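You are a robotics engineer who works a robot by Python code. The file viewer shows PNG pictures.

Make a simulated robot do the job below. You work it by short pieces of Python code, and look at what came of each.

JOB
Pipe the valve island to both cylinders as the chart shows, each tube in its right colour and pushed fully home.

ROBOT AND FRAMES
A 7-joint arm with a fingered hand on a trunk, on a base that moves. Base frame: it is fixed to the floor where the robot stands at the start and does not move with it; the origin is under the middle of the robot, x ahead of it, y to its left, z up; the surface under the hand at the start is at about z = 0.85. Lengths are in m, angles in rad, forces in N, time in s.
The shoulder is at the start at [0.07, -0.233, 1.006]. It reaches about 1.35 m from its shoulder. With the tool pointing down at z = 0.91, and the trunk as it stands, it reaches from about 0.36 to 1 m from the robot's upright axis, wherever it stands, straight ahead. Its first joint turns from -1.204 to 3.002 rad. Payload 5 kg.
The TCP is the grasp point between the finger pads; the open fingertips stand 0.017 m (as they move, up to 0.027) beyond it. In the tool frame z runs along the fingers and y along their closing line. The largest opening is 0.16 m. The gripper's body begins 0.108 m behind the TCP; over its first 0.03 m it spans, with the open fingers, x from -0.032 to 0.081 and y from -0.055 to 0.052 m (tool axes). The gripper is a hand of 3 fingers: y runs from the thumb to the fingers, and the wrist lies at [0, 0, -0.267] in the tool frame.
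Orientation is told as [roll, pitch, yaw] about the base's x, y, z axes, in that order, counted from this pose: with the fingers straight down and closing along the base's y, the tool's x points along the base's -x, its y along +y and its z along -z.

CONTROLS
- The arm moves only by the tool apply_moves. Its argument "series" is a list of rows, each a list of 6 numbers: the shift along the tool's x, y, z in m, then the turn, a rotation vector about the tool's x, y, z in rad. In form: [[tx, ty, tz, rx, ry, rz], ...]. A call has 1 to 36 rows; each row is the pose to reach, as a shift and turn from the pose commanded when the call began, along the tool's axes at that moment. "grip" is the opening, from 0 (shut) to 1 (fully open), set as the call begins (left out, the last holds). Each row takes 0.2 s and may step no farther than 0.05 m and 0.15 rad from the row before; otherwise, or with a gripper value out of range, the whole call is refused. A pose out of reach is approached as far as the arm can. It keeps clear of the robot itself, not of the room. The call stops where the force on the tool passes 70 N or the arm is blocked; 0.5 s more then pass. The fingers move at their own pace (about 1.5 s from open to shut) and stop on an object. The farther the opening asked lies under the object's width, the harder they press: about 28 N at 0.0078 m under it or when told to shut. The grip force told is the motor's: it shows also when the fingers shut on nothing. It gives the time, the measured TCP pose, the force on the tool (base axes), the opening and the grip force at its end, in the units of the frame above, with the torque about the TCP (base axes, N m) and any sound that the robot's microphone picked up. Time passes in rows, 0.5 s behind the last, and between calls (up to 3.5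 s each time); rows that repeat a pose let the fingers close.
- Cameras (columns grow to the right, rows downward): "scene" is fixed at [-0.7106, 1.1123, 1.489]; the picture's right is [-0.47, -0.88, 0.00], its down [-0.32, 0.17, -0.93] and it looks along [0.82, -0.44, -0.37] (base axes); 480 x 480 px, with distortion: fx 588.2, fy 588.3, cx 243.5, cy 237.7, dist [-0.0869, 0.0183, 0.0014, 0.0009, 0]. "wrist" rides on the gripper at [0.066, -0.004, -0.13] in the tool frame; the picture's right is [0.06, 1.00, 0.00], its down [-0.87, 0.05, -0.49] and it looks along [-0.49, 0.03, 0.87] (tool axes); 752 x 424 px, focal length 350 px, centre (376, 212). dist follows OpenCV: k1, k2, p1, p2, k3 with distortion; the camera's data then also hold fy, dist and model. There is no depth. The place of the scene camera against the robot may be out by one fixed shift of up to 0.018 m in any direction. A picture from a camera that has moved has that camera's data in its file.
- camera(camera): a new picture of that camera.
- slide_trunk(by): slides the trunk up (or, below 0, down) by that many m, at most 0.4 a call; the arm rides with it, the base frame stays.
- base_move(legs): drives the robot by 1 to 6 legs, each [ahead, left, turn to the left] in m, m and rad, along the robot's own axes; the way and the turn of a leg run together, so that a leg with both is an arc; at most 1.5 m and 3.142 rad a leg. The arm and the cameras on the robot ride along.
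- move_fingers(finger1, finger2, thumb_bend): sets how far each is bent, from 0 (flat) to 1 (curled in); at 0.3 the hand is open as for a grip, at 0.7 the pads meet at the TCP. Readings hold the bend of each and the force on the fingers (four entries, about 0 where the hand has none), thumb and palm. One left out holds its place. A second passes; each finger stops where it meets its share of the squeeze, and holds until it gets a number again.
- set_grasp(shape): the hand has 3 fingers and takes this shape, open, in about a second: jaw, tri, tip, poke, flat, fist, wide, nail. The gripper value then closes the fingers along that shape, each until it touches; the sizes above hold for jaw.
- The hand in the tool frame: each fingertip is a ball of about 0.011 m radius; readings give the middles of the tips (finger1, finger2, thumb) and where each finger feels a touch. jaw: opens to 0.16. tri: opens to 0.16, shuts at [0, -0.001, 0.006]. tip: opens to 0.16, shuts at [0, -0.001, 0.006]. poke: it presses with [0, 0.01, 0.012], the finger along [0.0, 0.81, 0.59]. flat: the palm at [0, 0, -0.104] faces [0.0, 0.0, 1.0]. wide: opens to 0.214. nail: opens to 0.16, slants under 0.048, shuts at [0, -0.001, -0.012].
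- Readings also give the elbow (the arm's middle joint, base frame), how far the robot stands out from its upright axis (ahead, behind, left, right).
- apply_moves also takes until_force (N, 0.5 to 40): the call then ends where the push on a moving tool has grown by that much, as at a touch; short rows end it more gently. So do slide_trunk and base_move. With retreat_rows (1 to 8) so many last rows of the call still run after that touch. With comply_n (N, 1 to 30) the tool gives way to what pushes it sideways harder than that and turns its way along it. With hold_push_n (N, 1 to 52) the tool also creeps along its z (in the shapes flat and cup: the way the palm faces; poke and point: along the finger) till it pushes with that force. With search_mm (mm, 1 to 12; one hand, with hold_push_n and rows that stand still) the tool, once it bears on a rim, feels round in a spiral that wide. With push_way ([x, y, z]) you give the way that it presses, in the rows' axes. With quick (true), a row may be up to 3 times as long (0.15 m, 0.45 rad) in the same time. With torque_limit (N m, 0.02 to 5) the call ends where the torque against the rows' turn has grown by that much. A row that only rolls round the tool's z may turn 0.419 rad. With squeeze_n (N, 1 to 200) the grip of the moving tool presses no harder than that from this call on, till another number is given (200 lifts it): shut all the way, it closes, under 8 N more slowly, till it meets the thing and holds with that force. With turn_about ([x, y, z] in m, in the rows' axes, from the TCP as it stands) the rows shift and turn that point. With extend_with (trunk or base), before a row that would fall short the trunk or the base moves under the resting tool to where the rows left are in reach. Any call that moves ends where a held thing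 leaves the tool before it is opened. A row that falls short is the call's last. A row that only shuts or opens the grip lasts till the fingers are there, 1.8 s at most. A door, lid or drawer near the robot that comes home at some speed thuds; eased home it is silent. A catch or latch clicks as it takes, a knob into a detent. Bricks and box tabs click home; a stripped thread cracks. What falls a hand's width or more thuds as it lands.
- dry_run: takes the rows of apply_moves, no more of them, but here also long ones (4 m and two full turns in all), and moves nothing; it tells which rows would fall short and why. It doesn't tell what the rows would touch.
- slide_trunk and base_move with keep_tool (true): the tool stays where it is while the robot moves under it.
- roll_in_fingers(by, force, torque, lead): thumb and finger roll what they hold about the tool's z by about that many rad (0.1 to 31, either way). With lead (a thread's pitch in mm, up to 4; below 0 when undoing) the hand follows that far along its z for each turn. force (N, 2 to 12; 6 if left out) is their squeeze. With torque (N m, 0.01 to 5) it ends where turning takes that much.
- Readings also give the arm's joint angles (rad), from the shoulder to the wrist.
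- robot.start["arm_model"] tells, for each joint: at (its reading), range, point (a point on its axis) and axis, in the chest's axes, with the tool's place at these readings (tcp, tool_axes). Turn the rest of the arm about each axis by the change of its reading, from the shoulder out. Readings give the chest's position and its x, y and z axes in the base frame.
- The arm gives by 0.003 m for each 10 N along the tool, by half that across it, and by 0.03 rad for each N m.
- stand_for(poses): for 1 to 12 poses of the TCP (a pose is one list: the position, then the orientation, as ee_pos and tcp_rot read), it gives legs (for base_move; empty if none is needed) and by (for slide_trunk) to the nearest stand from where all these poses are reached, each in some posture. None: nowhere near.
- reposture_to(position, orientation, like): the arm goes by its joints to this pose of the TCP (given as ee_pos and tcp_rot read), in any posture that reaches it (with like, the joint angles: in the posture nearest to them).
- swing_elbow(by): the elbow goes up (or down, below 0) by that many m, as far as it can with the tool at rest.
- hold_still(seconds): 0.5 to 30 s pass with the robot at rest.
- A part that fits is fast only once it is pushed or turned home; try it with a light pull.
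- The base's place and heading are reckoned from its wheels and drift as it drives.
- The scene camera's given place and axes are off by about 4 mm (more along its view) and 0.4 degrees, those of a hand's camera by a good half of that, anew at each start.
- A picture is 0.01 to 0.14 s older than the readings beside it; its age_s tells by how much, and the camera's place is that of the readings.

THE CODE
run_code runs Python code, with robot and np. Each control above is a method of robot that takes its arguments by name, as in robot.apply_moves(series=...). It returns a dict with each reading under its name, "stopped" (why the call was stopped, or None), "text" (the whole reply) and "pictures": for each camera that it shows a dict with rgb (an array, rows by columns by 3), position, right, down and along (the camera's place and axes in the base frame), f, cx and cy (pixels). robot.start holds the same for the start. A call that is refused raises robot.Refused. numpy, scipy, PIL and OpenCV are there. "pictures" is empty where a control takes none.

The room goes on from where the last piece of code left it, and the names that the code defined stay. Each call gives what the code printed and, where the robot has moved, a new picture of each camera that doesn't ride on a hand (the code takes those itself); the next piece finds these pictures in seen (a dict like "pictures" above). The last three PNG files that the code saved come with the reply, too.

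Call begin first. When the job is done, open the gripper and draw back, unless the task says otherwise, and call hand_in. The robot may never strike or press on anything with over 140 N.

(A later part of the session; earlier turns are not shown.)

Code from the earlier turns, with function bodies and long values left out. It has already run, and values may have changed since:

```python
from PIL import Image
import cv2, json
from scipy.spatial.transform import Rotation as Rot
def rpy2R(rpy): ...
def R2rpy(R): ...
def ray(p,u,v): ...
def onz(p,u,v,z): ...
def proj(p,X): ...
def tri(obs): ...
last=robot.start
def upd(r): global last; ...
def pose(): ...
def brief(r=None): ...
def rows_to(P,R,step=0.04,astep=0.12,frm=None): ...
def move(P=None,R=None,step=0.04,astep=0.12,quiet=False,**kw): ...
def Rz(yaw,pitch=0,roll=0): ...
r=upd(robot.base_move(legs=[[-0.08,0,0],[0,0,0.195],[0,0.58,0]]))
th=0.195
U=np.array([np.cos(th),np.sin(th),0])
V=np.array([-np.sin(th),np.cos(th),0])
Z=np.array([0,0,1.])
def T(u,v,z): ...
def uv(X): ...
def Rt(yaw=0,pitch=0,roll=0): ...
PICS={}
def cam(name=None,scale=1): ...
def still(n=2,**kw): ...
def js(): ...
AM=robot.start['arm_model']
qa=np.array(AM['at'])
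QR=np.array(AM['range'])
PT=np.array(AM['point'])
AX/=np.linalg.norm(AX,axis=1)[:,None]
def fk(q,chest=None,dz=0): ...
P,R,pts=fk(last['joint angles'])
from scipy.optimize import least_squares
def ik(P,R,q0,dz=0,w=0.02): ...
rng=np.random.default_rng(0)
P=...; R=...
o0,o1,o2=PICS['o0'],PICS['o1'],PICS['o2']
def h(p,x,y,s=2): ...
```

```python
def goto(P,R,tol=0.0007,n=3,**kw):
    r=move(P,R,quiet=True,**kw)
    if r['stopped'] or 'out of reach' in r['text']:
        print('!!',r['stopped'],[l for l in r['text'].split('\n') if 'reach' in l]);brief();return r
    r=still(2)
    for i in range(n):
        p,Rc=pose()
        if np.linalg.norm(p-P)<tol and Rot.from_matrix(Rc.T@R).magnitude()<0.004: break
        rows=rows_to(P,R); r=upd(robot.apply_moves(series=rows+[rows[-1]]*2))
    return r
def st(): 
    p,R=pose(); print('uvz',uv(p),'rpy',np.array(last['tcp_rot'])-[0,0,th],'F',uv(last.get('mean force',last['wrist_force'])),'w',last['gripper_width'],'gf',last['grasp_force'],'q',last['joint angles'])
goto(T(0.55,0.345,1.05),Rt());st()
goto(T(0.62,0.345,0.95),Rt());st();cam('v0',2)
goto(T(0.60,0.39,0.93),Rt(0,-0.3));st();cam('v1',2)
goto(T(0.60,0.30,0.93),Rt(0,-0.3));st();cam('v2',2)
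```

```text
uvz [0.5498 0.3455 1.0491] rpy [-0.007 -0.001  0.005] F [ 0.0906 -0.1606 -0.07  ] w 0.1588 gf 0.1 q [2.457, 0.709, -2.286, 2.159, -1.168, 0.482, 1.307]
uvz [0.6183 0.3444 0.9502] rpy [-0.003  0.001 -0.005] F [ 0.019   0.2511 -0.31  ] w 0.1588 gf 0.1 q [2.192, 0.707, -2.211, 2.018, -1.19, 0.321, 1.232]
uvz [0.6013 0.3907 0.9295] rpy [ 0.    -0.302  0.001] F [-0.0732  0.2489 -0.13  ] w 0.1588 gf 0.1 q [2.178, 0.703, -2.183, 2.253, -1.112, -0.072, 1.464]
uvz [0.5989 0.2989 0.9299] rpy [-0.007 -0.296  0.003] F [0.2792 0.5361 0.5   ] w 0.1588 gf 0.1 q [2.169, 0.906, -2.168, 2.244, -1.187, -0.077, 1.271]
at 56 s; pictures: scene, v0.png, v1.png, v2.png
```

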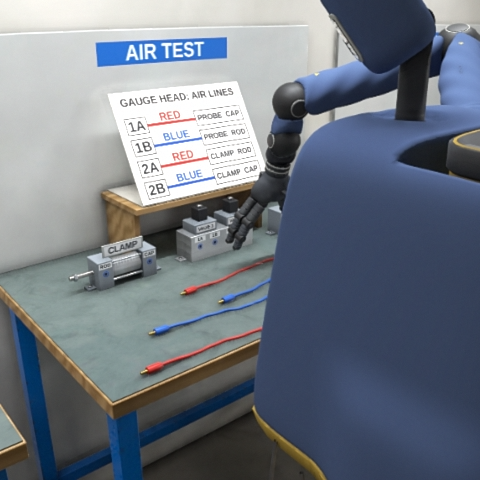

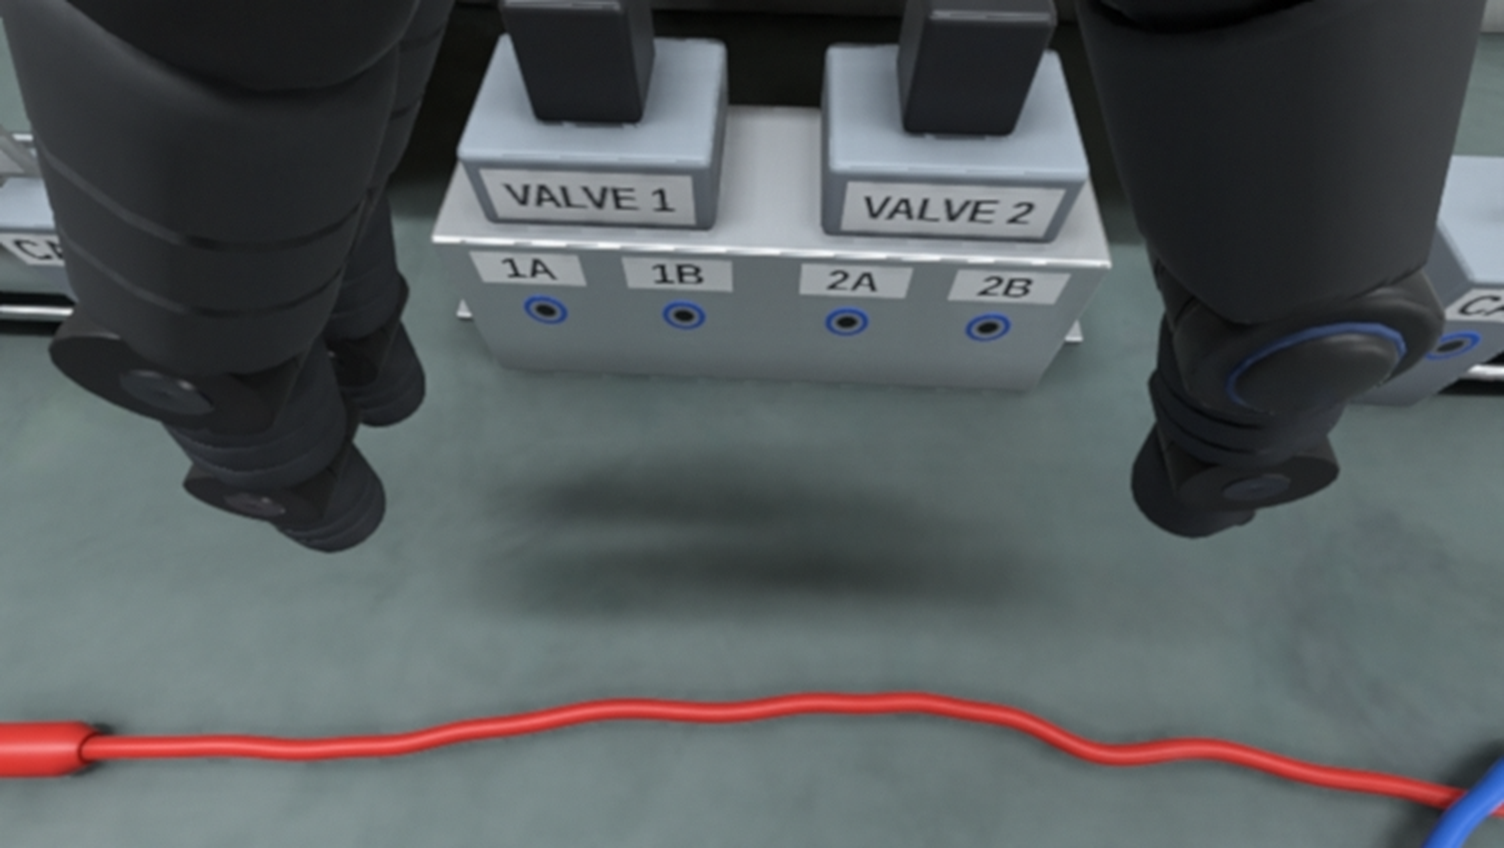

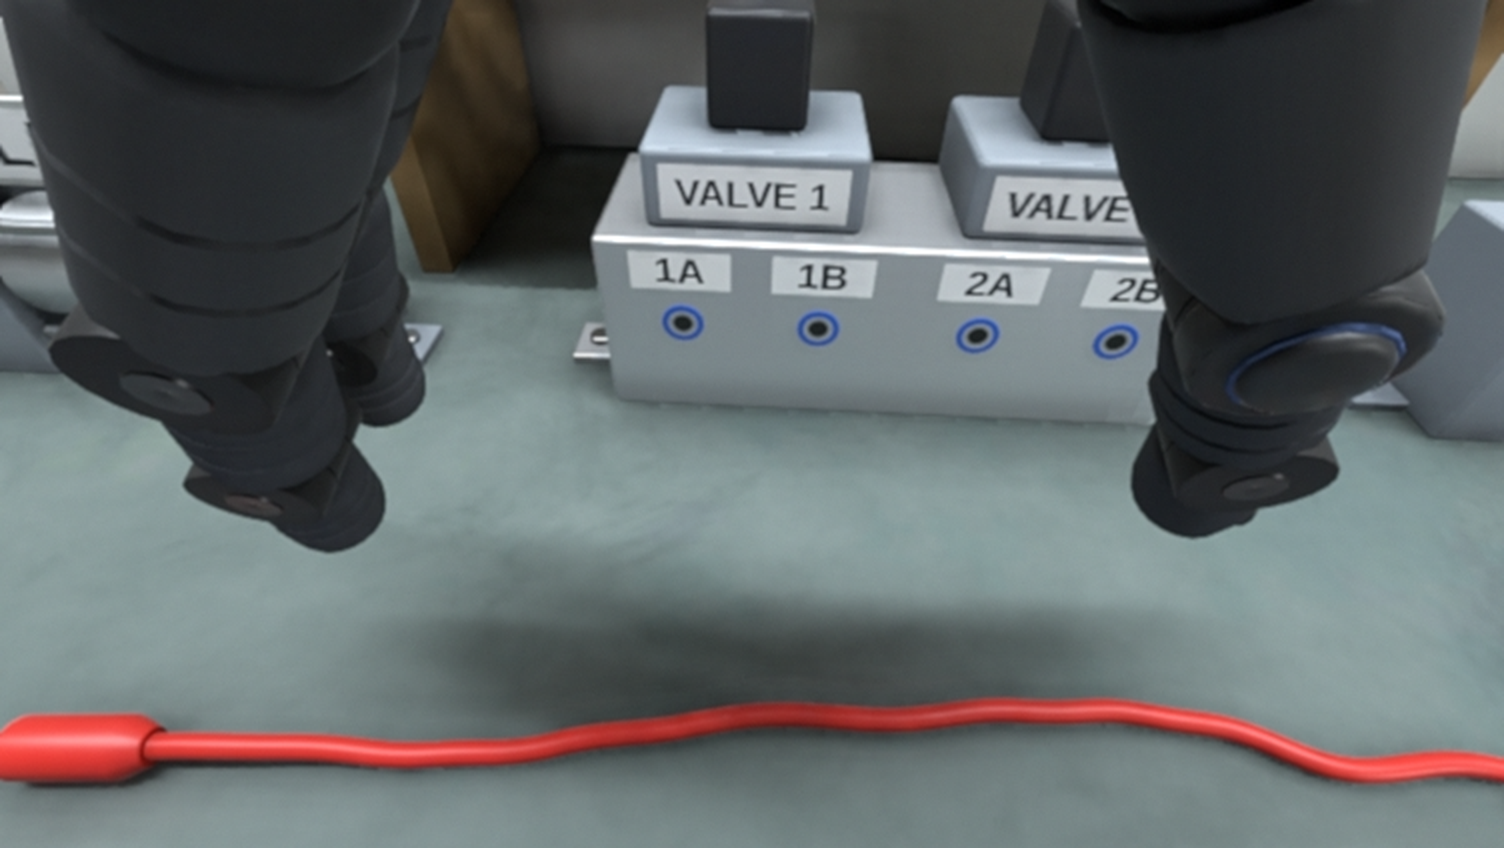

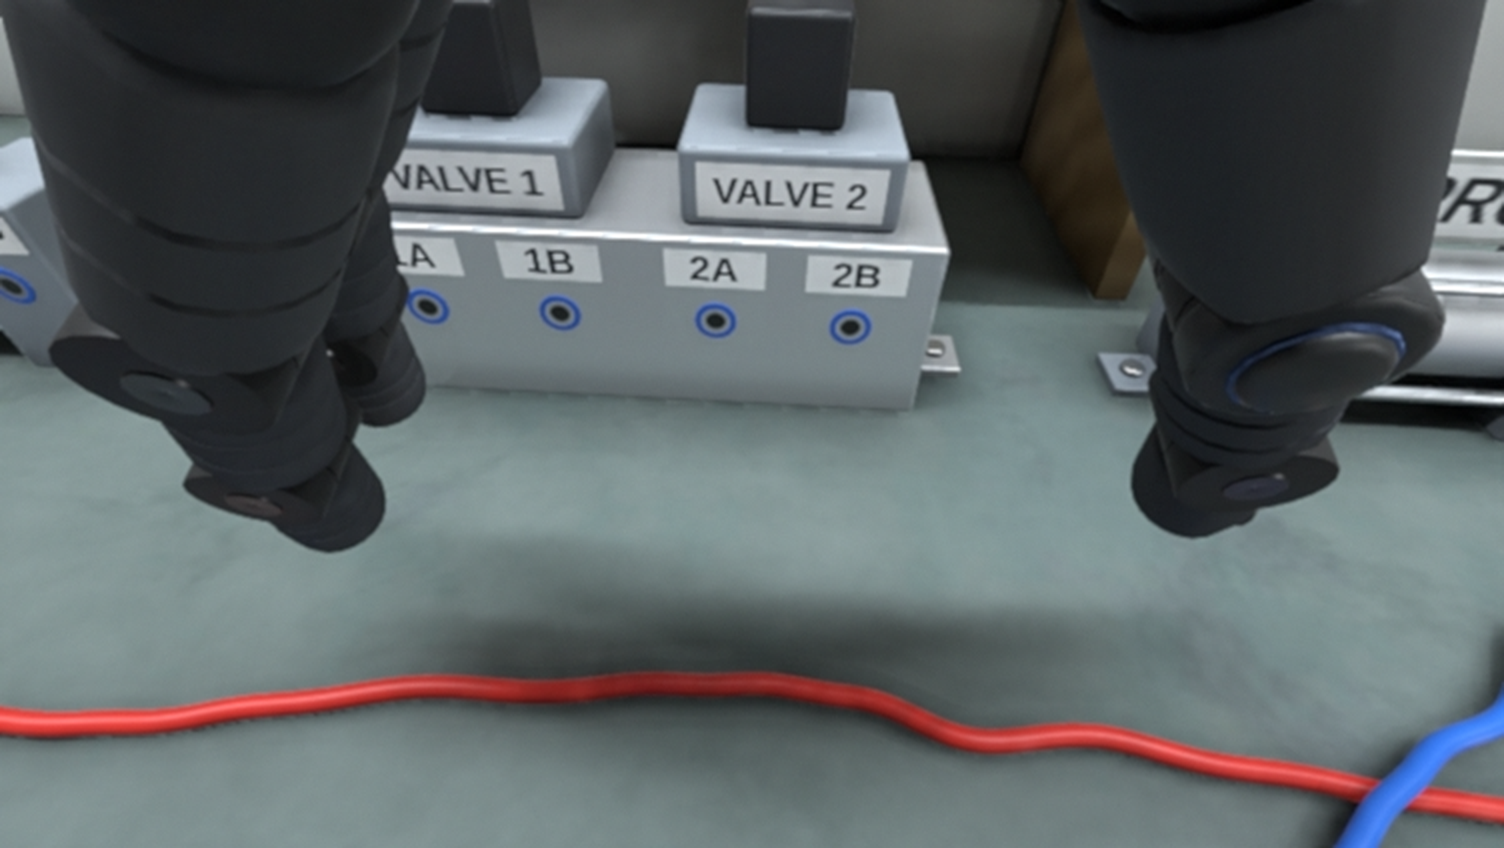

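```python
goto(T(0.60,0.30,1.0),Rt(0,0));st();cam('v3',0)
goto(T(0.60,0.10,0.97),Rt(0,0));st();cam('p0',0)
goto(T(0.60,0.03,0.94),Rt(0,-0.2));st();cam('p1',2)
goto(T(0.58,0.35,1.0),Rt(0,-0.1));st();cam('v4',0)
goto(T(0.60,0.58,0.97),Rt(0,0));st();cam('c0',0)
goto(T(0.60,0.66,0.94),Rt(0,-0.2));st();cam('c1',2)
goto(T(0.60,0.62,0.97),Rt(0.3,-0.1));st();cam('c2',0)
```

```text
uvz [0.5997 0.3006 1.0001] rpy [ 0.001  0.001 -0.007] F [-0.1394  0.0683 -0.16  ] w 0.1588 gf 0.0 q [2.246, 0.812, -2.143, 2.04, -1.319, 0.368, 1.154]
uvz [0.6012 0.1006 0.969 ] rpy [-0.001  0.003  0.002] F [ 0.0904 -0.0586  0.03  ] w 0.1588 gf 0.0 q [2.311, 1.059, -2.3, 1.908, -1.407, 0.293, 0.745]
uvz [0.5999 0.0286 0.9411] rpy [-0.003 -0.202  0.002] F [-0.0826  0.0979 -0.24  ] w 0.1588 gf 0.0 q [2.354, 1.271, -2.323, 1.963, -1.333, 0.072, 0.637]
uvz [0.5815 0.3496 0.9998] rpy [ 0.001 -0.101 -0.002] F [-0.2014 -0.2456  0.27  ] w 0.1588 gf 0.1 q [2.26, 0.778, -2.122, 2.164, -1.25, 0.269, 1.323]
uvz [0.6011 0.5789 0.9697] rpy [ 0.003 -0.002  0.001] F [ 0.1616 -0.3173 -0.12  ] w 0.1588 gf 0.1 q [2.101, 0.37, -1.991, 1.965, -1.185, 0.367, 1.566]
uvz [0.5991 0.6623 0.9405] rpy [-0.001 -0.205 -0.005] F [ 0.0269  0.2393 -0.08  ] w 0.1588 gf 0.0 q [2.075, 0.225, -1.974, 2.007, -1.154, 0.124, 1.758]
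uvz [0.5991 0.6211 0.9706] rpy [-0.002 -0.097  0.299] F [-0.0228 -0.3217 -0.2   ] w 0.1588 gf 0.1 q [2.117, 0.319, -1.986, 1.995, -1.131, 0.281, 1.36]
at 86 s; pictures: scene, p1.png, c1.png
```

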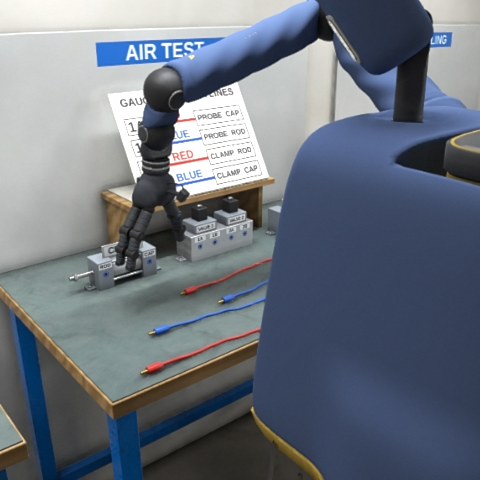

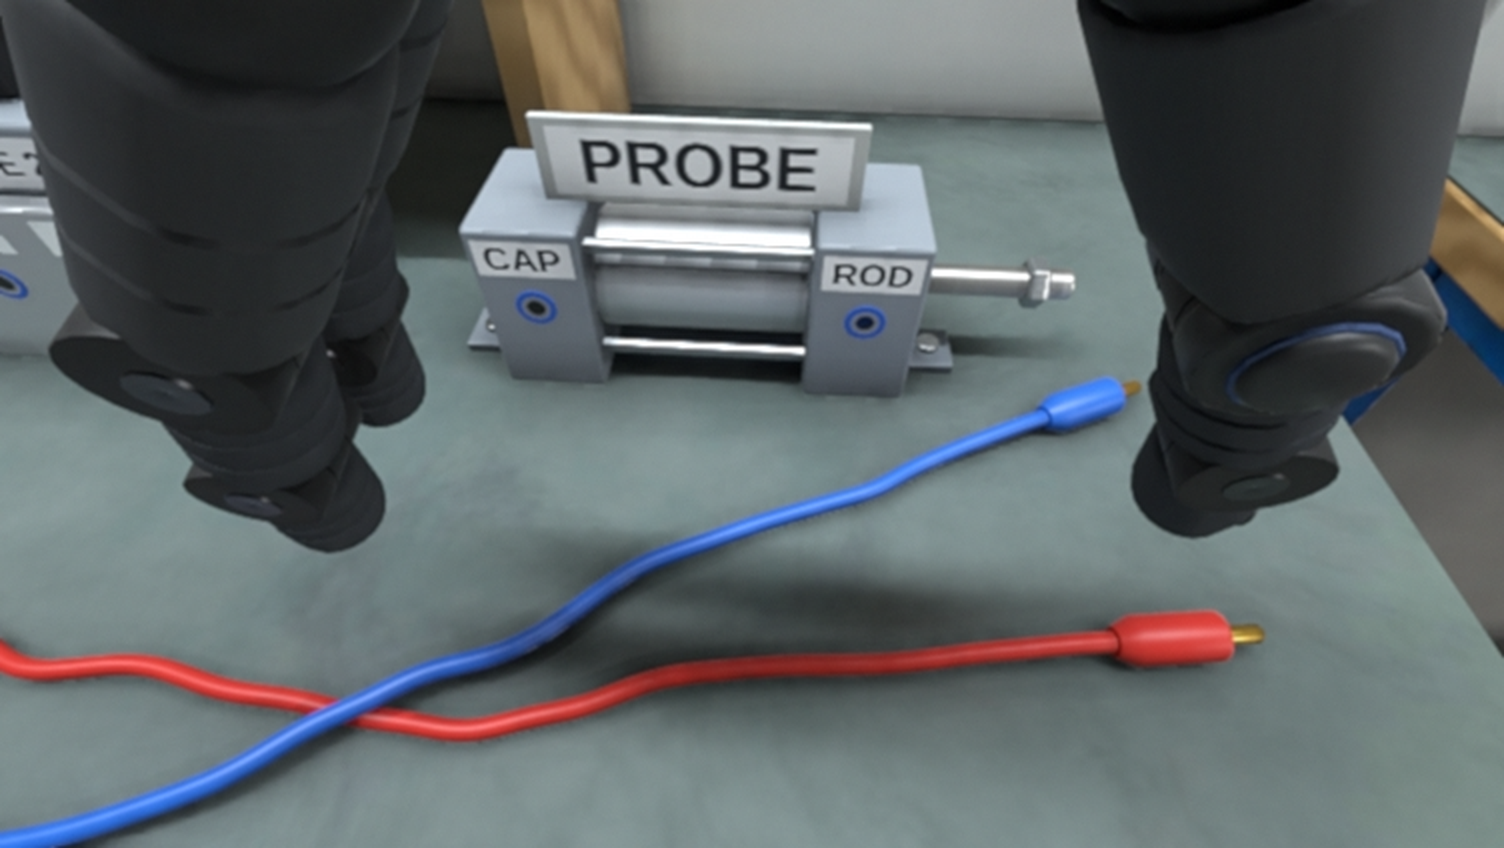

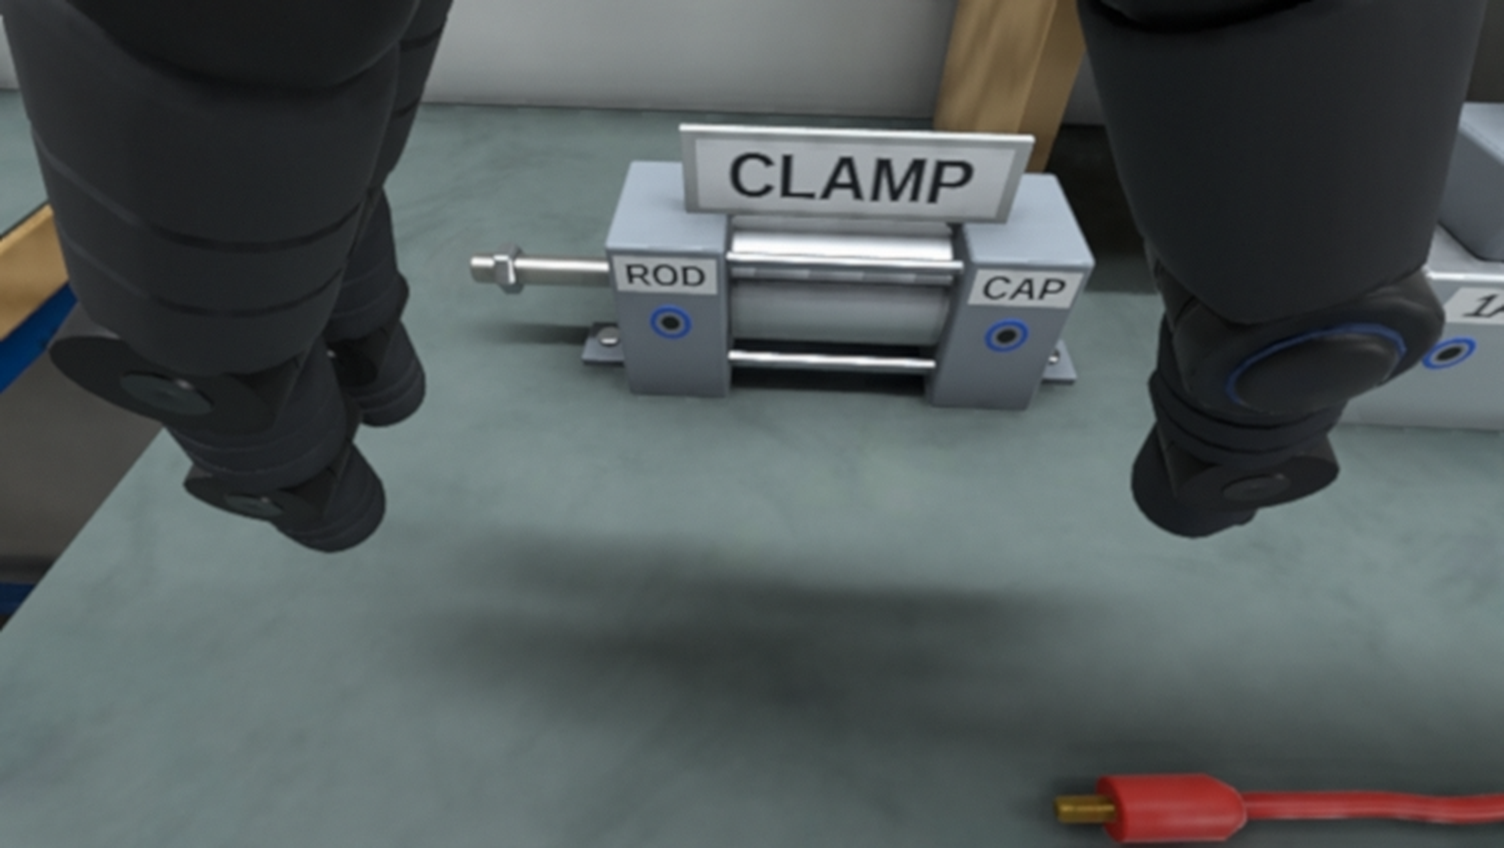

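```python
from scipy import ndimage as ndi
PORT=dict(CR=[0.699,0.689,0.891],CC=[0.7001,0.5745,0.891],A1=[0.7013,0.4213,0.891],B1=[0.7016,0.3733,0.891],A2=[0.7027,0.3177,0.89],B2=[0.7029,0.27,0.89],PC=[0.7048,0.1157,0.89],PR=[0.706,0.001,0.89])
def sample(p,X):
    sh=X.shape[:-1];px=proj(p,X.reshape(-1,3)).astype(np.float32)
    return cv2.remap(p['rgb'].astype(np.float32),px[:,0].reshape(sh),px[:,1].reshape(sh),cv2.INTER_CUBIC,borderValue=0)
def rect_face(p,c,half=0.016,res=0.0002):
    g=np.arange(-half,half+res/2,res);dv,dz=np.meshgrid(-g,-g)
    X=T(*c)[None,None]+dv[...,None]*V+dz[...,None]*Z
    return sample(p,X),X
def find_port(p,c,half=0.016,res=0.0002):
    px=proj(p,T(*c))[0]
    if not(10<px[0]<742 and 10<px[1]<414): return None
    im,X=rect_face(p,c,half,res)
    g=np.arange(-0.008,0.008+res/2,res);rr=np.hypot(*np.meshgrid(g,g))
    tr=np.ones_like(rr);tr[rr<0.0033]=0.15;tr[(rr>0.005)&(rr<0.007)]=0.3
    tb=np.zeros_like(rr);tb[(rr>0.005)&(rr<0.007)]=1
    tr=ndi.gaussian_filter(tr,3).astype(np.float32);tb=ndi.gaussian_filter(tb,3).astype(np.float32)
    m=cv2.matchTemplate(im[...,0].copy(),tr,cv2.TM_CCOEFF_NORMED)+0.5*cv2.matchTemplate((im[...,2]-im[...,0]).copy(),tb,cv2.TM_CCOEFF_NORMED)
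    i,j=np.unravel_index(m.argmax(),m.shape);o=len(g)//2
    return proj(p,X[i+o,j+o])[0],m.max()/1.5
OBS=[]
for n,p in PICS.items():
    for k,c in PORT.items():
        f=find_port(p,c)
        if f is not None and f[1]>0.72: OBS.append((n,k,f[0]))
print(len(OBS),[(n,k) for n,k,_ in OBS])
def corr(p,m,d=None):
    q=dict(p);Rc=np.stack([p['right'],p['down'],p['along']],1)
    pos=p['position']+Rc@m[:3];Rc=Rc@Rot.from_rotvec(m[3:6]).as_matrix()
    if d is not None:
        Rd=Rot.from_rotvec(d[3:]).as_matrix();t=p['pose'][0]
        pos=t+d[:3]+Rd@(pos-t);Rc=Rd@Rc
    q.update(position=pos,right=Rc[:,0],down=Rc[:,1],along=Rc[:,2]);return q
def bundle(sp=0.0005,sr=0.002):
    names=sorted({n for n,_,_ in OBS});ks=list(PORT)
    def f(x):
        m=x[:6];P=x[6:30].reshape(8,3);D=x[30:].reshape(-1,6)
        cs={n:corr(PICS[n],m,D[i]) for i,n in enumerate(names)}
        r=[(proj(cs[n],T(*P[ks.index(k)]))[0]-px)/0.2 for n,k,px in OBS]
        return np.r_[np.ravel(r),m[:3]/0.002,m[3:]/0.004,(D[:,:3]/sp).ravel(),(D[:,3:]/sr).ravel()]
    x0=np.r_[np.zeros(6),np.ravel([PORT[k] for k in ks]),np.zeros(6*len(names))]
    s=least_squares(f,x0,x_scale=1e-3)
    cov=np.linalg.inv(s.jac.T@s.jac);sd=np.sqrt(np.diag(cov))
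    print('mount',s.x[:6],sd[:6],'rms px',0.2*np.sqrt(np.mean(s.fun[:2*len(OBS)]**2)))
    for i,k in enumerate(ks): print(k,s.x[6+3*i:9+3*i],sd[6+3*i:9+3*i])
    D=s.x[30:].reshape(-1,6);print('pose dev rms',np.sqrt((D**2).mean(0)))
    return s.x[:6],{k:s.x[6+3*i:9+3*i] for i,k in enumerate(ks)},dict(zip(names,D))
M,PF,DD=bundle()
for n in DD: print(n,DD[n])
```

```text
45 [('o0', 'CR'), ('o0', 'CC'), ('o0', 'A1'), ('o0', 'B1'), ('o1', 'A1'), ('o1', 'B1'), ('o1', 'A2'), ('o1', 'B2'), ('o1', 'PC'), ('o2', 'B1'), ('o2', 'A2'), ('o2', 'B2'), ('o2', 'PC'), ('v0', 'A1'), ('v0', 'B1'), ('v0', 'A2'), ('v0', 'B2'), ('v1', 'A1'), ('v1', 'B1'), ('v1', 'A2'), ('v1', 'B2'), ('v2', 'A1'), ('v2', 'B1'), ('v2', 'A2'), ('v2', 'B2'), ('v3', 'A1'), ('v3', 'B1'), ('v3', 'A2'), ('v3', 'B2'), ('p0', 'PC'), ('p0', 'PR'), ('p1', 'PC'), ('p1', 'PR'), ('v4', 'A1'), ('v4', 'B1'), ('v4', 'A2'), ('v4', 'B2'), ('c0', 'CR'), ('c0', 'CC'), ('c1', 'CR'), ('c1', 'CC'), ('c1', 'A1'), ('c2', 'CR'), ('c2', 'CC'), ('c2', 'A1')]
mount [-0.0003  0.0014 -0.0002  0.0016 -0.0008  0.0029] [0.0015 0.0013 0.0012 0.002  0.0016 0.0011] rms px 0.05393153753814111
CR [0.6999 0.695  0.8896] [0.0015 0.0016 0.0016]
CC [0.7007 0.5752 0.8895] [0.0013 0.0016 0.0015]
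A1 [0.7016 0.4212 0.8894] [0.0012 0.0016 0.0013]
B1 [0.7019 0.3733 0.8895] [0.0012 0.0016 0.0013]
A2 [0.7021 0.3175 0.8895] [0.0012 0.0016 0.0013]
B2 [0.7023 0.2696 0.8896] [0.0012 0.0016 0.0013]
PC [0.7033 0.1154 0.8893] [0.0013 0.0016 0.0014]
PR [ 0.7042 -0.0044  0.889 ] [0.0018 0.0016 0.0016]
pose dev rms [0.0002 0.0004 0.0002 0.0009 0.0005 0.0007]
c0 [-0.0001  0.0001  0.0002  0.0007 -0.0002  0.0003]
c1 [-0.     -0.0001 -0.0001  0.0001  0.0002  0.0002]
c2 [ 0.     -0.0003 -0.0003 -0.0007  0.0004 -0.0009]
o0 [ 0.      0.0002  0.0001  0.001  -0.0005  0.0005]
o1 [ 0.     -0.0002 -0.0002 -0.001   0.0006 -0.0005]
o2 [ 0.0001 -0.0001  0.     -0.0003 -0.0006 -0.0011]
p0 [-0.0001  0.0002  0.0001 -0.0002 -0.0001  0.0007]
p1 [ 0.      0.     -0.0001  0.0004  0.0002 -0.0004]
v0 [-0.0001 -0.0004 -0.0003 -0.0009  0.0004  0.0005]
v1 [-0.0003  0.0004 -0.0002  0.0003  0.0005  0.0004]
v2 [ 0.0001  0.0002  0.0003  0.0002 -0.0005  0.0003]
v3 [-0.0002 -0.001   0.0003 -0.0014  0.0001 -0.001 ]
v4 [ 0.0005  0.0008  0.0002  0.0022 -0.001   0.0009]
at 86 s; pictures: none, as the robot has not moved
```

```python
PW={k:T(*c) for k,c in PF.items()}
th=0.2011
U=np.array([np.cos(th),np.sin(th),0]);V=np.array([-np.sin(th),np.cos(th),0])
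PORT={k:uv(c) for k,c in PW.items()}
for k in PORT: print(k,PORT[k])
for n in PICS: PICS[n]=corr(PICS[n],M)
_cam=cam
def cam(name=None,scale=1):
    p=corr(_cam(name,scale),M)
    if name: PICS[name]=p
    return p
from PIL import ImageDraw
def top(p,c,hu=0.04,hv=0.06,z=0.8575,res=0.0001,name=None,grid=0.01):
    gu=np.arange(hu,-hu-res/2,-res)+c[0];gv=np.arange(hv,-hv-res/2,-res)+c[1]
    X=gu[:,None,None]*U+gv[None,:,None]*V+z*Z
    im=Image.fromarray(np.clip(sample(p,X),0,255).astype(np.uint8));d=ImageDraw.Draw(im)
    for a in np.arange(np.ceil(gu.min()/grid),gu.max()/grid)*grid:
        y=(gu[0]-a)/res;d.line([0,y,12,y],fill='yellow');d.text((14,y-5),'%.2f'%a,fill='yellow')
        for b in np.arange(np.ceil(gv.min()/grid),gv.max()/grid)*grid:
            x=(gv[0]-b)/res;d.ellipse([x-1,y-1,x+1,y+1],fill='yellow')
    for b in np.arange(np.ceil(gv.min()/grid),gv.max()/grid)*grid:
        x=(gv[0]-b)/res;d.line([x,0,x,12],fill='yellow');d.text((x-10,14),'%.2f'%b,fill='yellow')
    if name: im.save(name+'.png')
    return im
goto(T(0.50,0.51,0.98),Rt(0,0.0));st()
goto(T(0.47,0.51,0.93),Rt(0,0.35));st();a=cam('g0',0)
goto(T(0.47,0.51,0.93),Rt(np.pi/2,0));st();b=cam('g1',2)
i1=top(a,(0.472,0.51),0.025,0.05);i2=top(b,(0.472,0.51),0.025,0.05)
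Image.fromarray(np.vstack([np.array(i1),np.array(i2)])).save('top.png')
```

```text
CR [0.7041 0.6907 0.8896]
CC [0.7042 0.5709 0.8895]
A1 [0.7042 0.4169 0.8894]
B1 [0.7041 0.369  0.8895]
A2 [0.704  0.3132 0.8895]
B2 [0.7039 0.2653 0.8896]
PC [0.704  0.1111 0.8893]
PR [ 0.7042 -0.0087  0.889 ]
uvz [0.5003 0.5101 0.9802] rpy [ 0.005   0.006  -0.0041] F [0.0004 0.102  0.04  ] w 0.1588 gf 0.1 q [2.171, 0.522, -1.977, 2.25, -1.176, 0.346, 1.693]
uvz [0.4703 0.5085 0.9297] rpy [ 0.006   0.357  -0.0001] F [-0.161  -0.0386  0.28  ] w 0.1588 gf 0.0 q [2.046, 0.496, -2.028, 2.11, -1.171, 0.599, 1.567]
uvz [0.4694 0.5107 0.9294] rpy [-0.005   0.004   1.5719] F [-0.1248  0.1887 -0.13  ] w 0.1588 gf 0.1 q [2.171, 0.475, -2.08, 2.325, -1.068, 0.243, 0.199]
at 101 s; pictures: scene, g1.png, top.png
```

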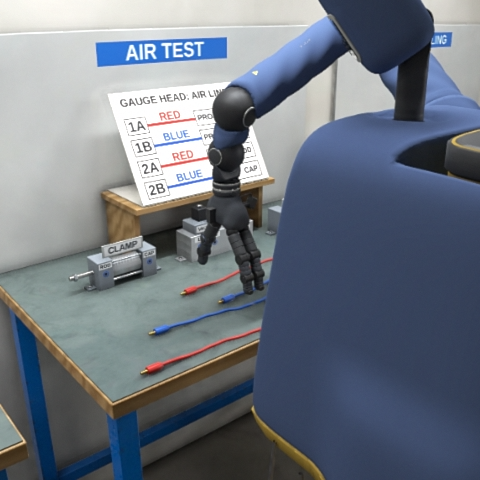

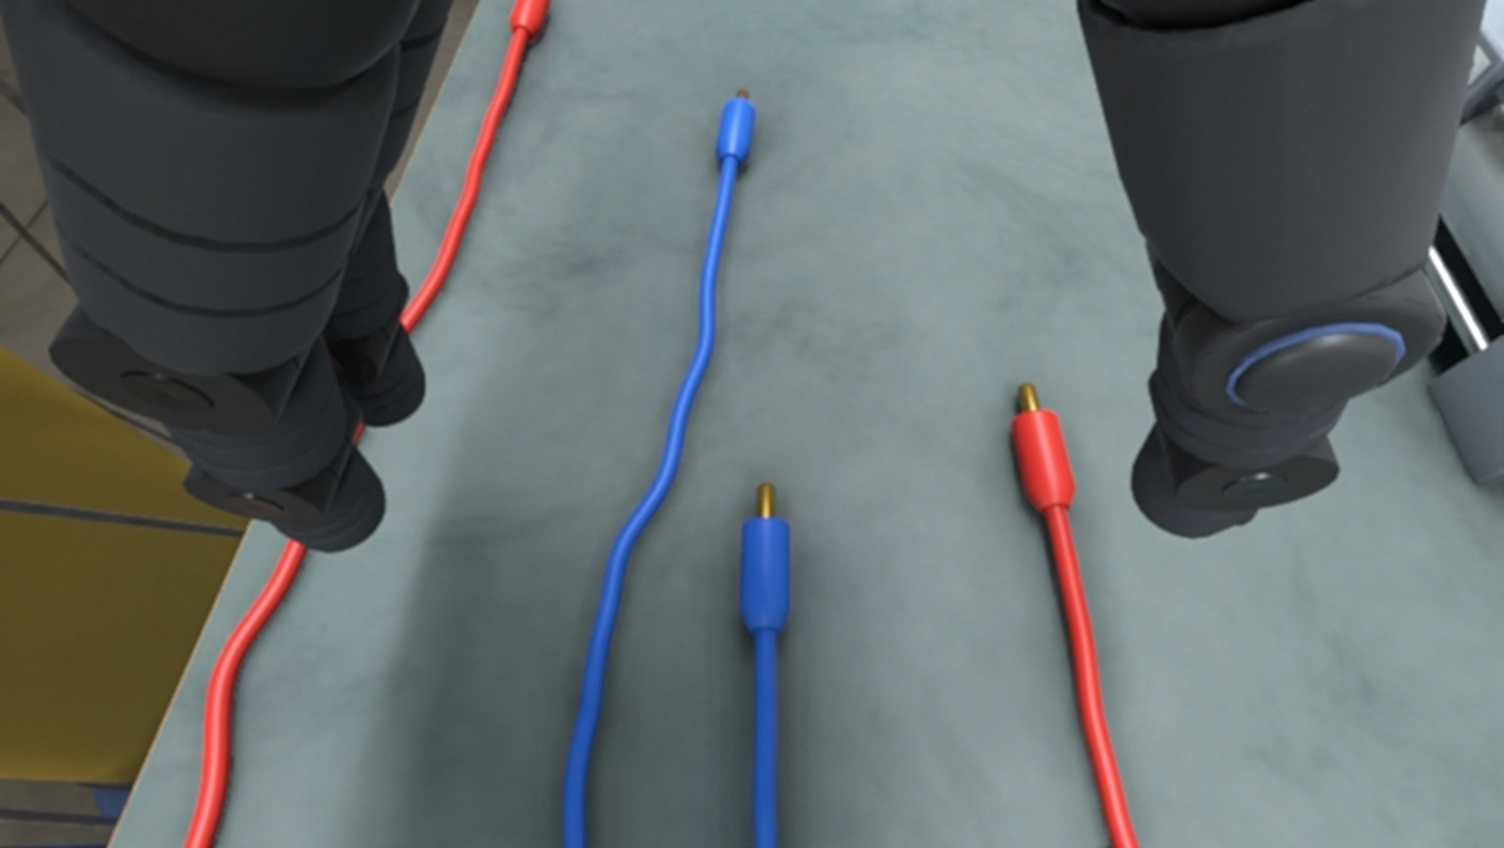

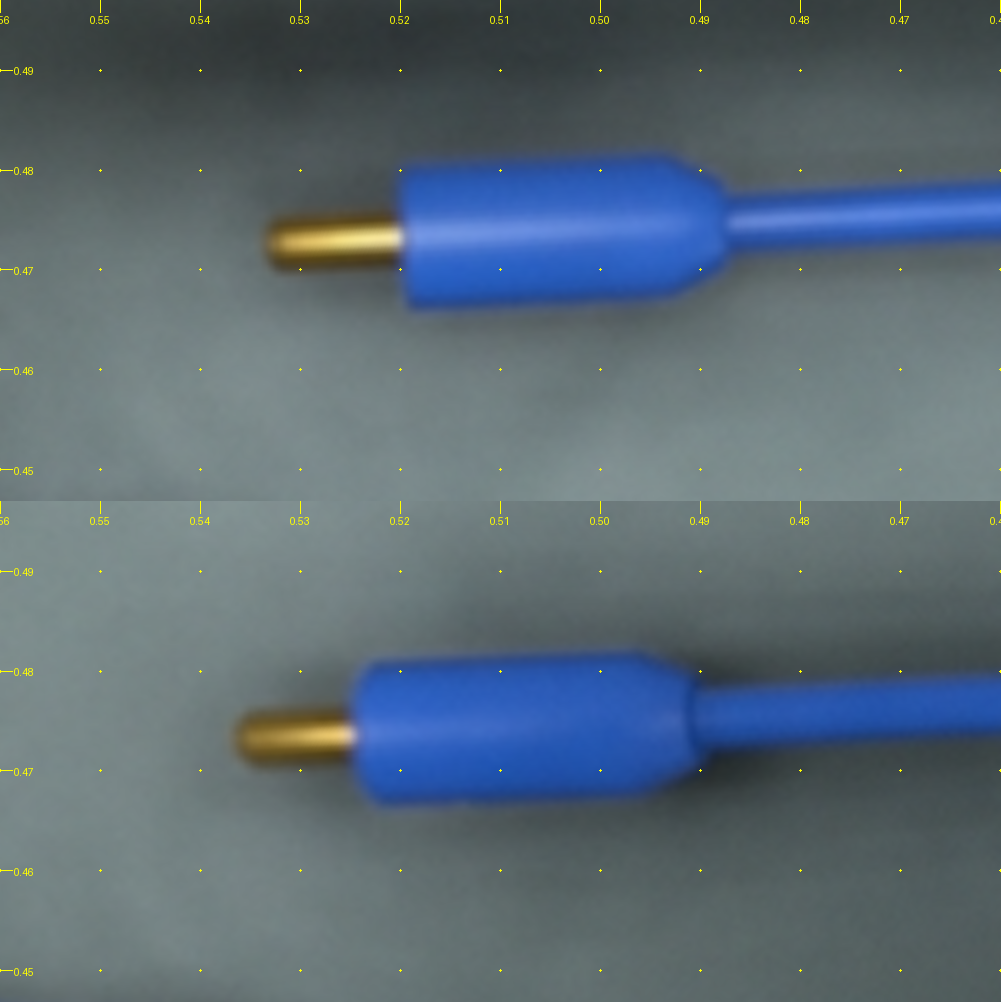

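```python
still(1,grip=0.5)
goto(T(0.58,0.27,1.0),Rt(1.0,0));st();cam('k0',0)
goto(T(0.61,0.28,0.97),Rt(0.9,-0.1));st();cam('k1',1)
goto(T(0.58,0.42,1.0),Rt(-1.0,0));st();cam('k2',0)
goto(T(0.61,0.42,0.97),Rt(-0.9,-0.1));st();cam('k3',1)
goto(T(0.56,0.35,0.95),Rt(0,-0.6));st();cam('k4',0)
goto(T(0.60,0.35,0.98),Rt(0,-0.2,0.35));st();cam('k5',0)
goto(T(0.60,0.35,0.98),Rt(0,-0.2,-0.35));st();cam('k6',0)
goto(T(0.55,0.35,1.0),Rt(0,0));st();cam('k7',0)
# undo the present correction, refit
def uncorr(p,m):
    q=dict(p);Rc=np.stack([p['right'],p['down'],p['along']],1)@Rot.from_rotvec(m[3:6]).as_matrix().T
    q.update(position=p['position']-Rc@m[:3],right=Rc[:,0],down=Rc[:,1],along=Rc[:,2]);return q
OBS=[]
for n,p in PICS.items():
    for k,c in PORT.items():
        f=find_port(p,c)
        if f is not None and f[1]>0.72: OBS.append((n,k,f[0]))
print(len(OBS),[(n,k) for n,k,_ in OBS if n[0] in 'kg'])
for n in PICS: PICS[n]=uncorr(PICS[n],M)
M,PF,DD=bundle(0.0004,0.0012)
for n in PICS: PICS[n]=corr(PICS[n],M)
PORT=PF
i1=top(PICS['g0'],(0.472,0.51),0.025,0.05);i2=top(PICS['g1'],(0.472,0.51),0.025,0.05)
Image.fromarray(np.vstack([np.array(i1),np.array(i2)])).save('top.png')
```

```text
uvz [0.5804 0.2701 1.0001] rpy [0.     0.001  1.0049] F [-0.3391  0.0385 -0.55  ] w 0.079 gf 0.1 q [2.339, 0.841, -2.258, 2.089, -1.269, 0.38, 0.126]
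uvz [0.6093 0.2795 0.969 ] rpy [-0.001  -0.096   0.8939] F [ 0.3705 -0.5858 -0.45  ] w 0.079 gf 0.0 q [2.272, 0.874, -2.248, 2.066, -1.176, 0.298, 0.225]
uvz [0.5795 0.4193 1.001 ] rpy [ 0.      0.004  -0.9971] F [-0.0074  0.1138  0.16  ] w 0.079 gf 0.1 q [2.18, 0.651, -2.025, 2.098, -1.276, 0.375, 2.388]
uvz [0.6111 0.4207 0.97  ] rpy [ 0.     -0.093  -0.9011] F [ 0.0746  0.0154 -0.27  ] w 0.079 gf 0.0 q [2.149, 0.581, -2.07, 2.059, -1.276, 0.272, 2.3]
uvz [0.5602 0.3493 0.9498] rpy [-0.002  -0.603  -0.0081] F [-0.3435 -0.0831  0.26  ] w 0.079 gf 0.1 q [2.196, 0.829, -2.18, 2.512, -1.19, -0.461, 1.592]
uvz [0.5996 0.3492 0.9807] rpy [ 0.344  -0.198   0.0059] F [-0.4117  0.0329 -0.11  ] w 0.079 gf 0.0 q [2.18, 1.025, -2.096, 2.176, -1.004, 0.223, 1.147]
uvz [0.5988 0.35   0.9818] rpy [-0.347  -0.205  -0.0021] F [0.0216 0.0058 0.23  ] w 0.0791 gf 0.0 q [2.297, 0.473, -2.267, 2.169, -1.316, 0.143, 1.527]
uvz [0.5491 0.3493 1.0003] rpy [-0.001  -0.004  -0.0061] F [ 0.4233 -0.0761 -0.21  ] w 0.0791 gf 0.1 q [2.332, 0.74, -2.213, 2.187, -1.196, 0.38, 1.346]
77 [('k0', 'A1'), ('k0', 'B1'), ('k0', 'A2'), ('k1', 'A1'), ('k1', 'B1'), ('k1', 'A2'), ('k2', 'CC'), ('k2', 'B1'), ('k2', 'A2'), ('k2', 'B2'), ('k3', 'CC'), ('k3', 'B1'), ('k3', 'A2'), ('k3', 'B2'), ('k4', 'A1'), ('k4', 'B1'), ('k4', 'A2'), ('k4', 'B2'), ('k4', 'PC'), ('k5', 'CR'), ('k5', 'A1'), ('k5', 'B1'), ('k5', 'A2'), ('k6', 'B1'), ('k6', 'A2'), ('k6', 'B2'), ('k6', 'PR'), ('k7', 'CR'), ('k7', 'A1'), ('k7', 'B1'), ('k7', 'A2'), ('k7', 'B2')]
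mount [-0.0021  0.0014 -0.0006  0.0008 -0.0004  0.0025] [0.0004 0.0005 0.0005 0.001  0.001  0.0007] rms px 0.0754361218887447
CR [0.704  0.6926 0.889 ] [0.0005 0.0004 0.0008]
CC [0.7036 0.5724 0.8893] [0.0005 0.0003 0.0007]
A1 [0.7034 0.4183 0.8895] [0.0003 0.0003 0.0006]
B1 [0.7034 0.3705 0.8896] [0.0003 0.0003 0.0006]
A2 [0.7034 0.3147 0.8896] [0.0003 0.0003 0.0006]
B2 [0.7033 0.2668 0.8897] [0.0003 0.0003 0.0006]
PC [0.7036 0.1128 0.8893] [0.0004 0.0004 0.0007]
PR [ 0.7036 -0.0072  0.8892] [0.0006 0.0005 0.0008]
pose dev rms [0.0002 0.0005 0.0005 0.0007 0.0005 0.0006]
at 138 s; pictures: scene, k1.png, k3.png, top.png
```

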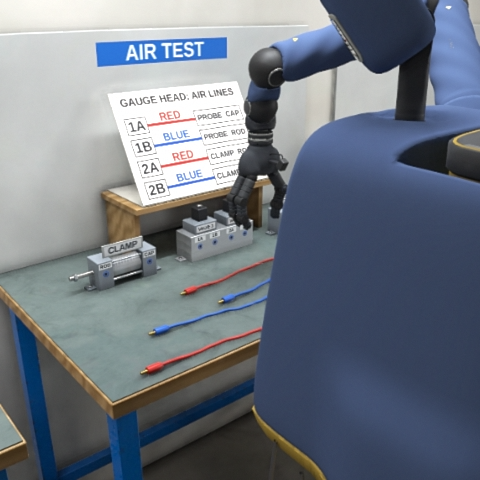

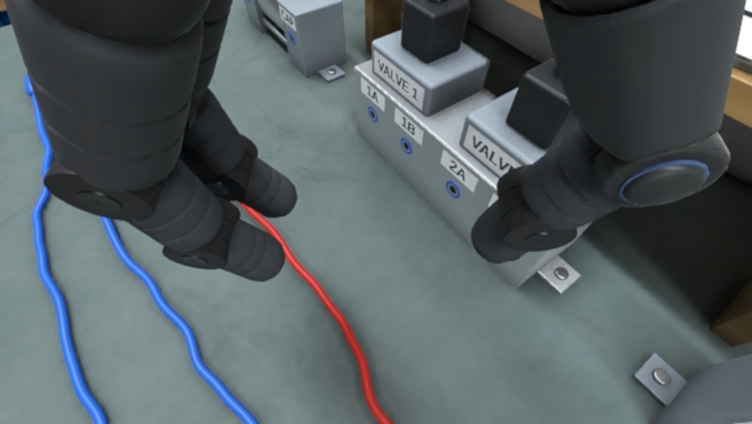

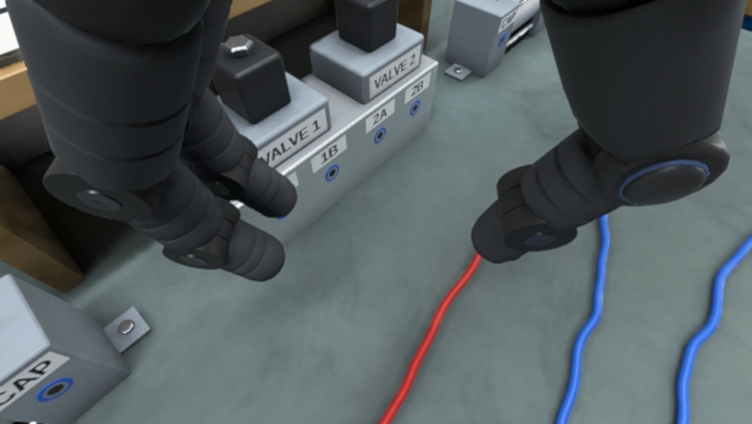

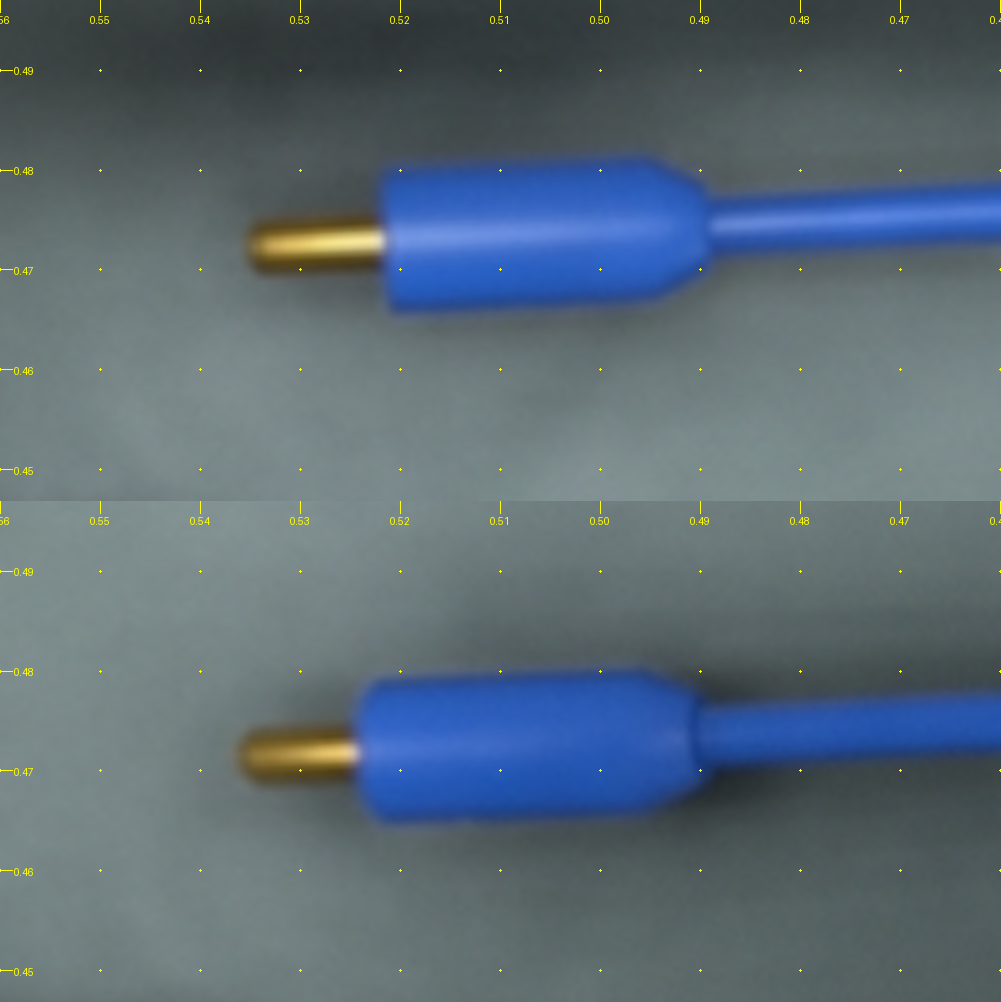

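```python
goto(T(0.54,0.51,0.92),Rt(np.pi/2),grip=0.2);st()
goto(T(0.535,0.51,0.876),Rt(np.pi/2));st();print(last['fingertips'])
for i in range(3):
    r=upd(robot.apply_moves(series=[[0,0,0.001*(k+1),0,0,0] for k in range(6)],until_force=2.0));brief();
    if r['stopped']: break
still(4);st();print(last['text'])
r=upd(robot.apply_moves(series=[[0,0,-0.001,0,0,0]]*4));st()
r=upd(robot.apply_moves(series=[[0,0,-0.001,0,0,0]]*4));st()
r=upd(robot.apply_moves(series=[[0,0,-0.03,0,0,0]]*2));st()
```

```text
uvz [0.5397 0.5114 0.9201] rpy [-0.001   0.001   1.5699] F [ 0.285  -0.3541  0.13  ] w 0.0321 gf 0.2 q [2.196, 0.431, -2.194, 2.171, -0.991, 0.283, 0.073]
uvz [0.5328 0.5089 0.8772] rpy [ 0.002  -0.003   1.5699] F [-0.2227 -0.2914  0.12  ] w 0.0322 gf 0.2 q [2.135, 0.422, -2.218, 2.18, -0.969, 0.206, 0.08]
[[0.0156, 0.0258, 0.005], [-0.0148, 0.0267, 0.0054], [-0.0003, -0.0282, 0.005]]
t 149.8 pos [0.421, 0.6061, 0.8729] rot [0.002, -0.003, 1.771] F [-0.6, -0.1, 2.5] T [0.02, 0.0, 0.02] w 0.0311 gf 0.1 stop stopped in row 6: the force on the tool changed by as much as was asked; the commanded pose now lies on the row's line, as far along as the tool got
uvz [0.5337 0.5096 0.8733] rpy [ 0.002  -0.003   1.5699] F [-0.0373  0.5179  1.23  ] w 0.0316 gf 0.0 q [2.131, 0.417, -2.229, 2.178, -0.958, 0.199, 0.079]
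t: 150.9
ee_pos: [0.4212, 0.6059, 0.8733]
tcp_rot: [0.002, -0.003, 1.771]
wrist_force: [-0.4, 0.5, 1.5]
mean force: [-0.14, 0.5, 1.23]
torque: [0.03, 0.0, 0.04]
gripper_width: 0.0316
grasp_force: 0.0
shape: jaw
bend: [0.62, 0.62, 0.62]
finger forces: [0.1, 0.0, 0.0, 0.0, 0.0, 0.1]
fingertips: [[0.0156, 0.0258, 0.005], [-0.0148, 0.0267, 0.0054], [-0.0003, -0.0282, 0.005]]
joint angles: [2.131, 0.417, -2.229, 2.178, -0.958, 0.199, 0.079]
elbow: [0.4117, 0.243, 1.4653]
joints allow a turn about the tool's z of: [2.967, -3.142]
trunk travel left (down, up): [-0.597, 0.343]
robot x, y, heading: [-0.193, 0.5669, 0.197]
stands out: [0.688, 0.28, 0.28, 0.532]
chest position: [-0.1831, 0.5649, 1.2058]
chest axes: [[0.9802, 0.1981, -0.0042], [-0.1981, 0.9802, 0.0029], [0.0047, -0.002, 1.0]]
uvz [0.535  0.5095 0.874 ] rpy [ 0.002  -0.003   1.5699] F [ 0.0838 -0.1396  0.06  ] w 0.0316 gf 0.1 q [2.131, 0.419, -2.229, 2.176, -0.96, 0.201, 0.079]
uvz [0.5351 0.5095 0.875 ] rpy [ 0.002  -0.003   1.5699] F [-0.0247 -0.3215  0.37  ] w 0.0311 gf 0.0 q [2.133, 0.419, -2.227, 2.178, -0.96, 0.202, 0.08]
uvz [0.5369 0.5109 0.906 ] rpy [ 0.002  -0.003   1.5699] F [ 0.372  -0.1779  0.    ] w 0.0311 gf 0.0 q [2.171, 0.431, -2.201, 2.18, -0.984, 0.253, 0.079]
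at 154 s; pictures: scene
```

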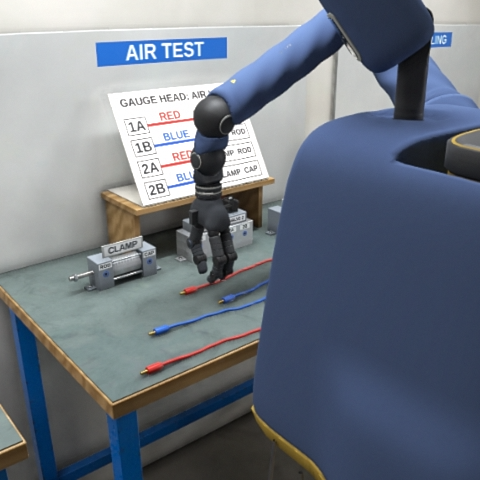

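```python
p=cam('t0',2)
v1,v2,v0,c1,p1=[PICS[k] for k in ['v1','v2','v0','c1','p1']]
def onu(p,x,y,u0):
    o,d=ray(p,x,y);return o+d*(u0-o@U)/(d@U)
for pp,x,y in [(v1,618,399),(v2,913,409),(c1,633,394),(c1,1027,407),(p1,513,378),(p1,903,395),(v1,593,238),(c1,607,248)]:
    print(uv(onu(*h(pp,x,y),0.7035)))
X,e=tri([h(PICS['g1'],766,485),h(PICS['o0'],870,699),h(PICS['o1'],398,659),h(PICS['o2'],85,651)]);print(uv(X),e)
X,e=tri([h(PICS['g1'],1026,384),h(PICS['o0'],799,548),h(PICS['c1'],1056,809),h(PICS['o2'],91,509)]);print(uv(X),e)
```

```text
[0.7035 0.4454 0.8524]
[0.7035 0.2378 0.8518]
[0.7035 0.7105 0.8518]
[0.7035 0.5544 0.8537]
[0.7035 0.1309 0.8515]
[ 0.7035 -0.0273  0.8529]
[0.7035 0.4456 0.9217]
[0.7035 0.7109 0.9207]
[0.4715 0.5349 0.8588] [array([ 0.1, -0.3]), array([-0. ,  0.1]), array([0.1, 0.9]), array([ 0.2, -0.9])]
[0.5588 0.5781 0.8579] [array([0.3, 0.4]), array([-0.8, -0. ]), array([1.6, 1.4]), array([ 0.3, -0.3])]
at 154 s; pictures: t0.png
```

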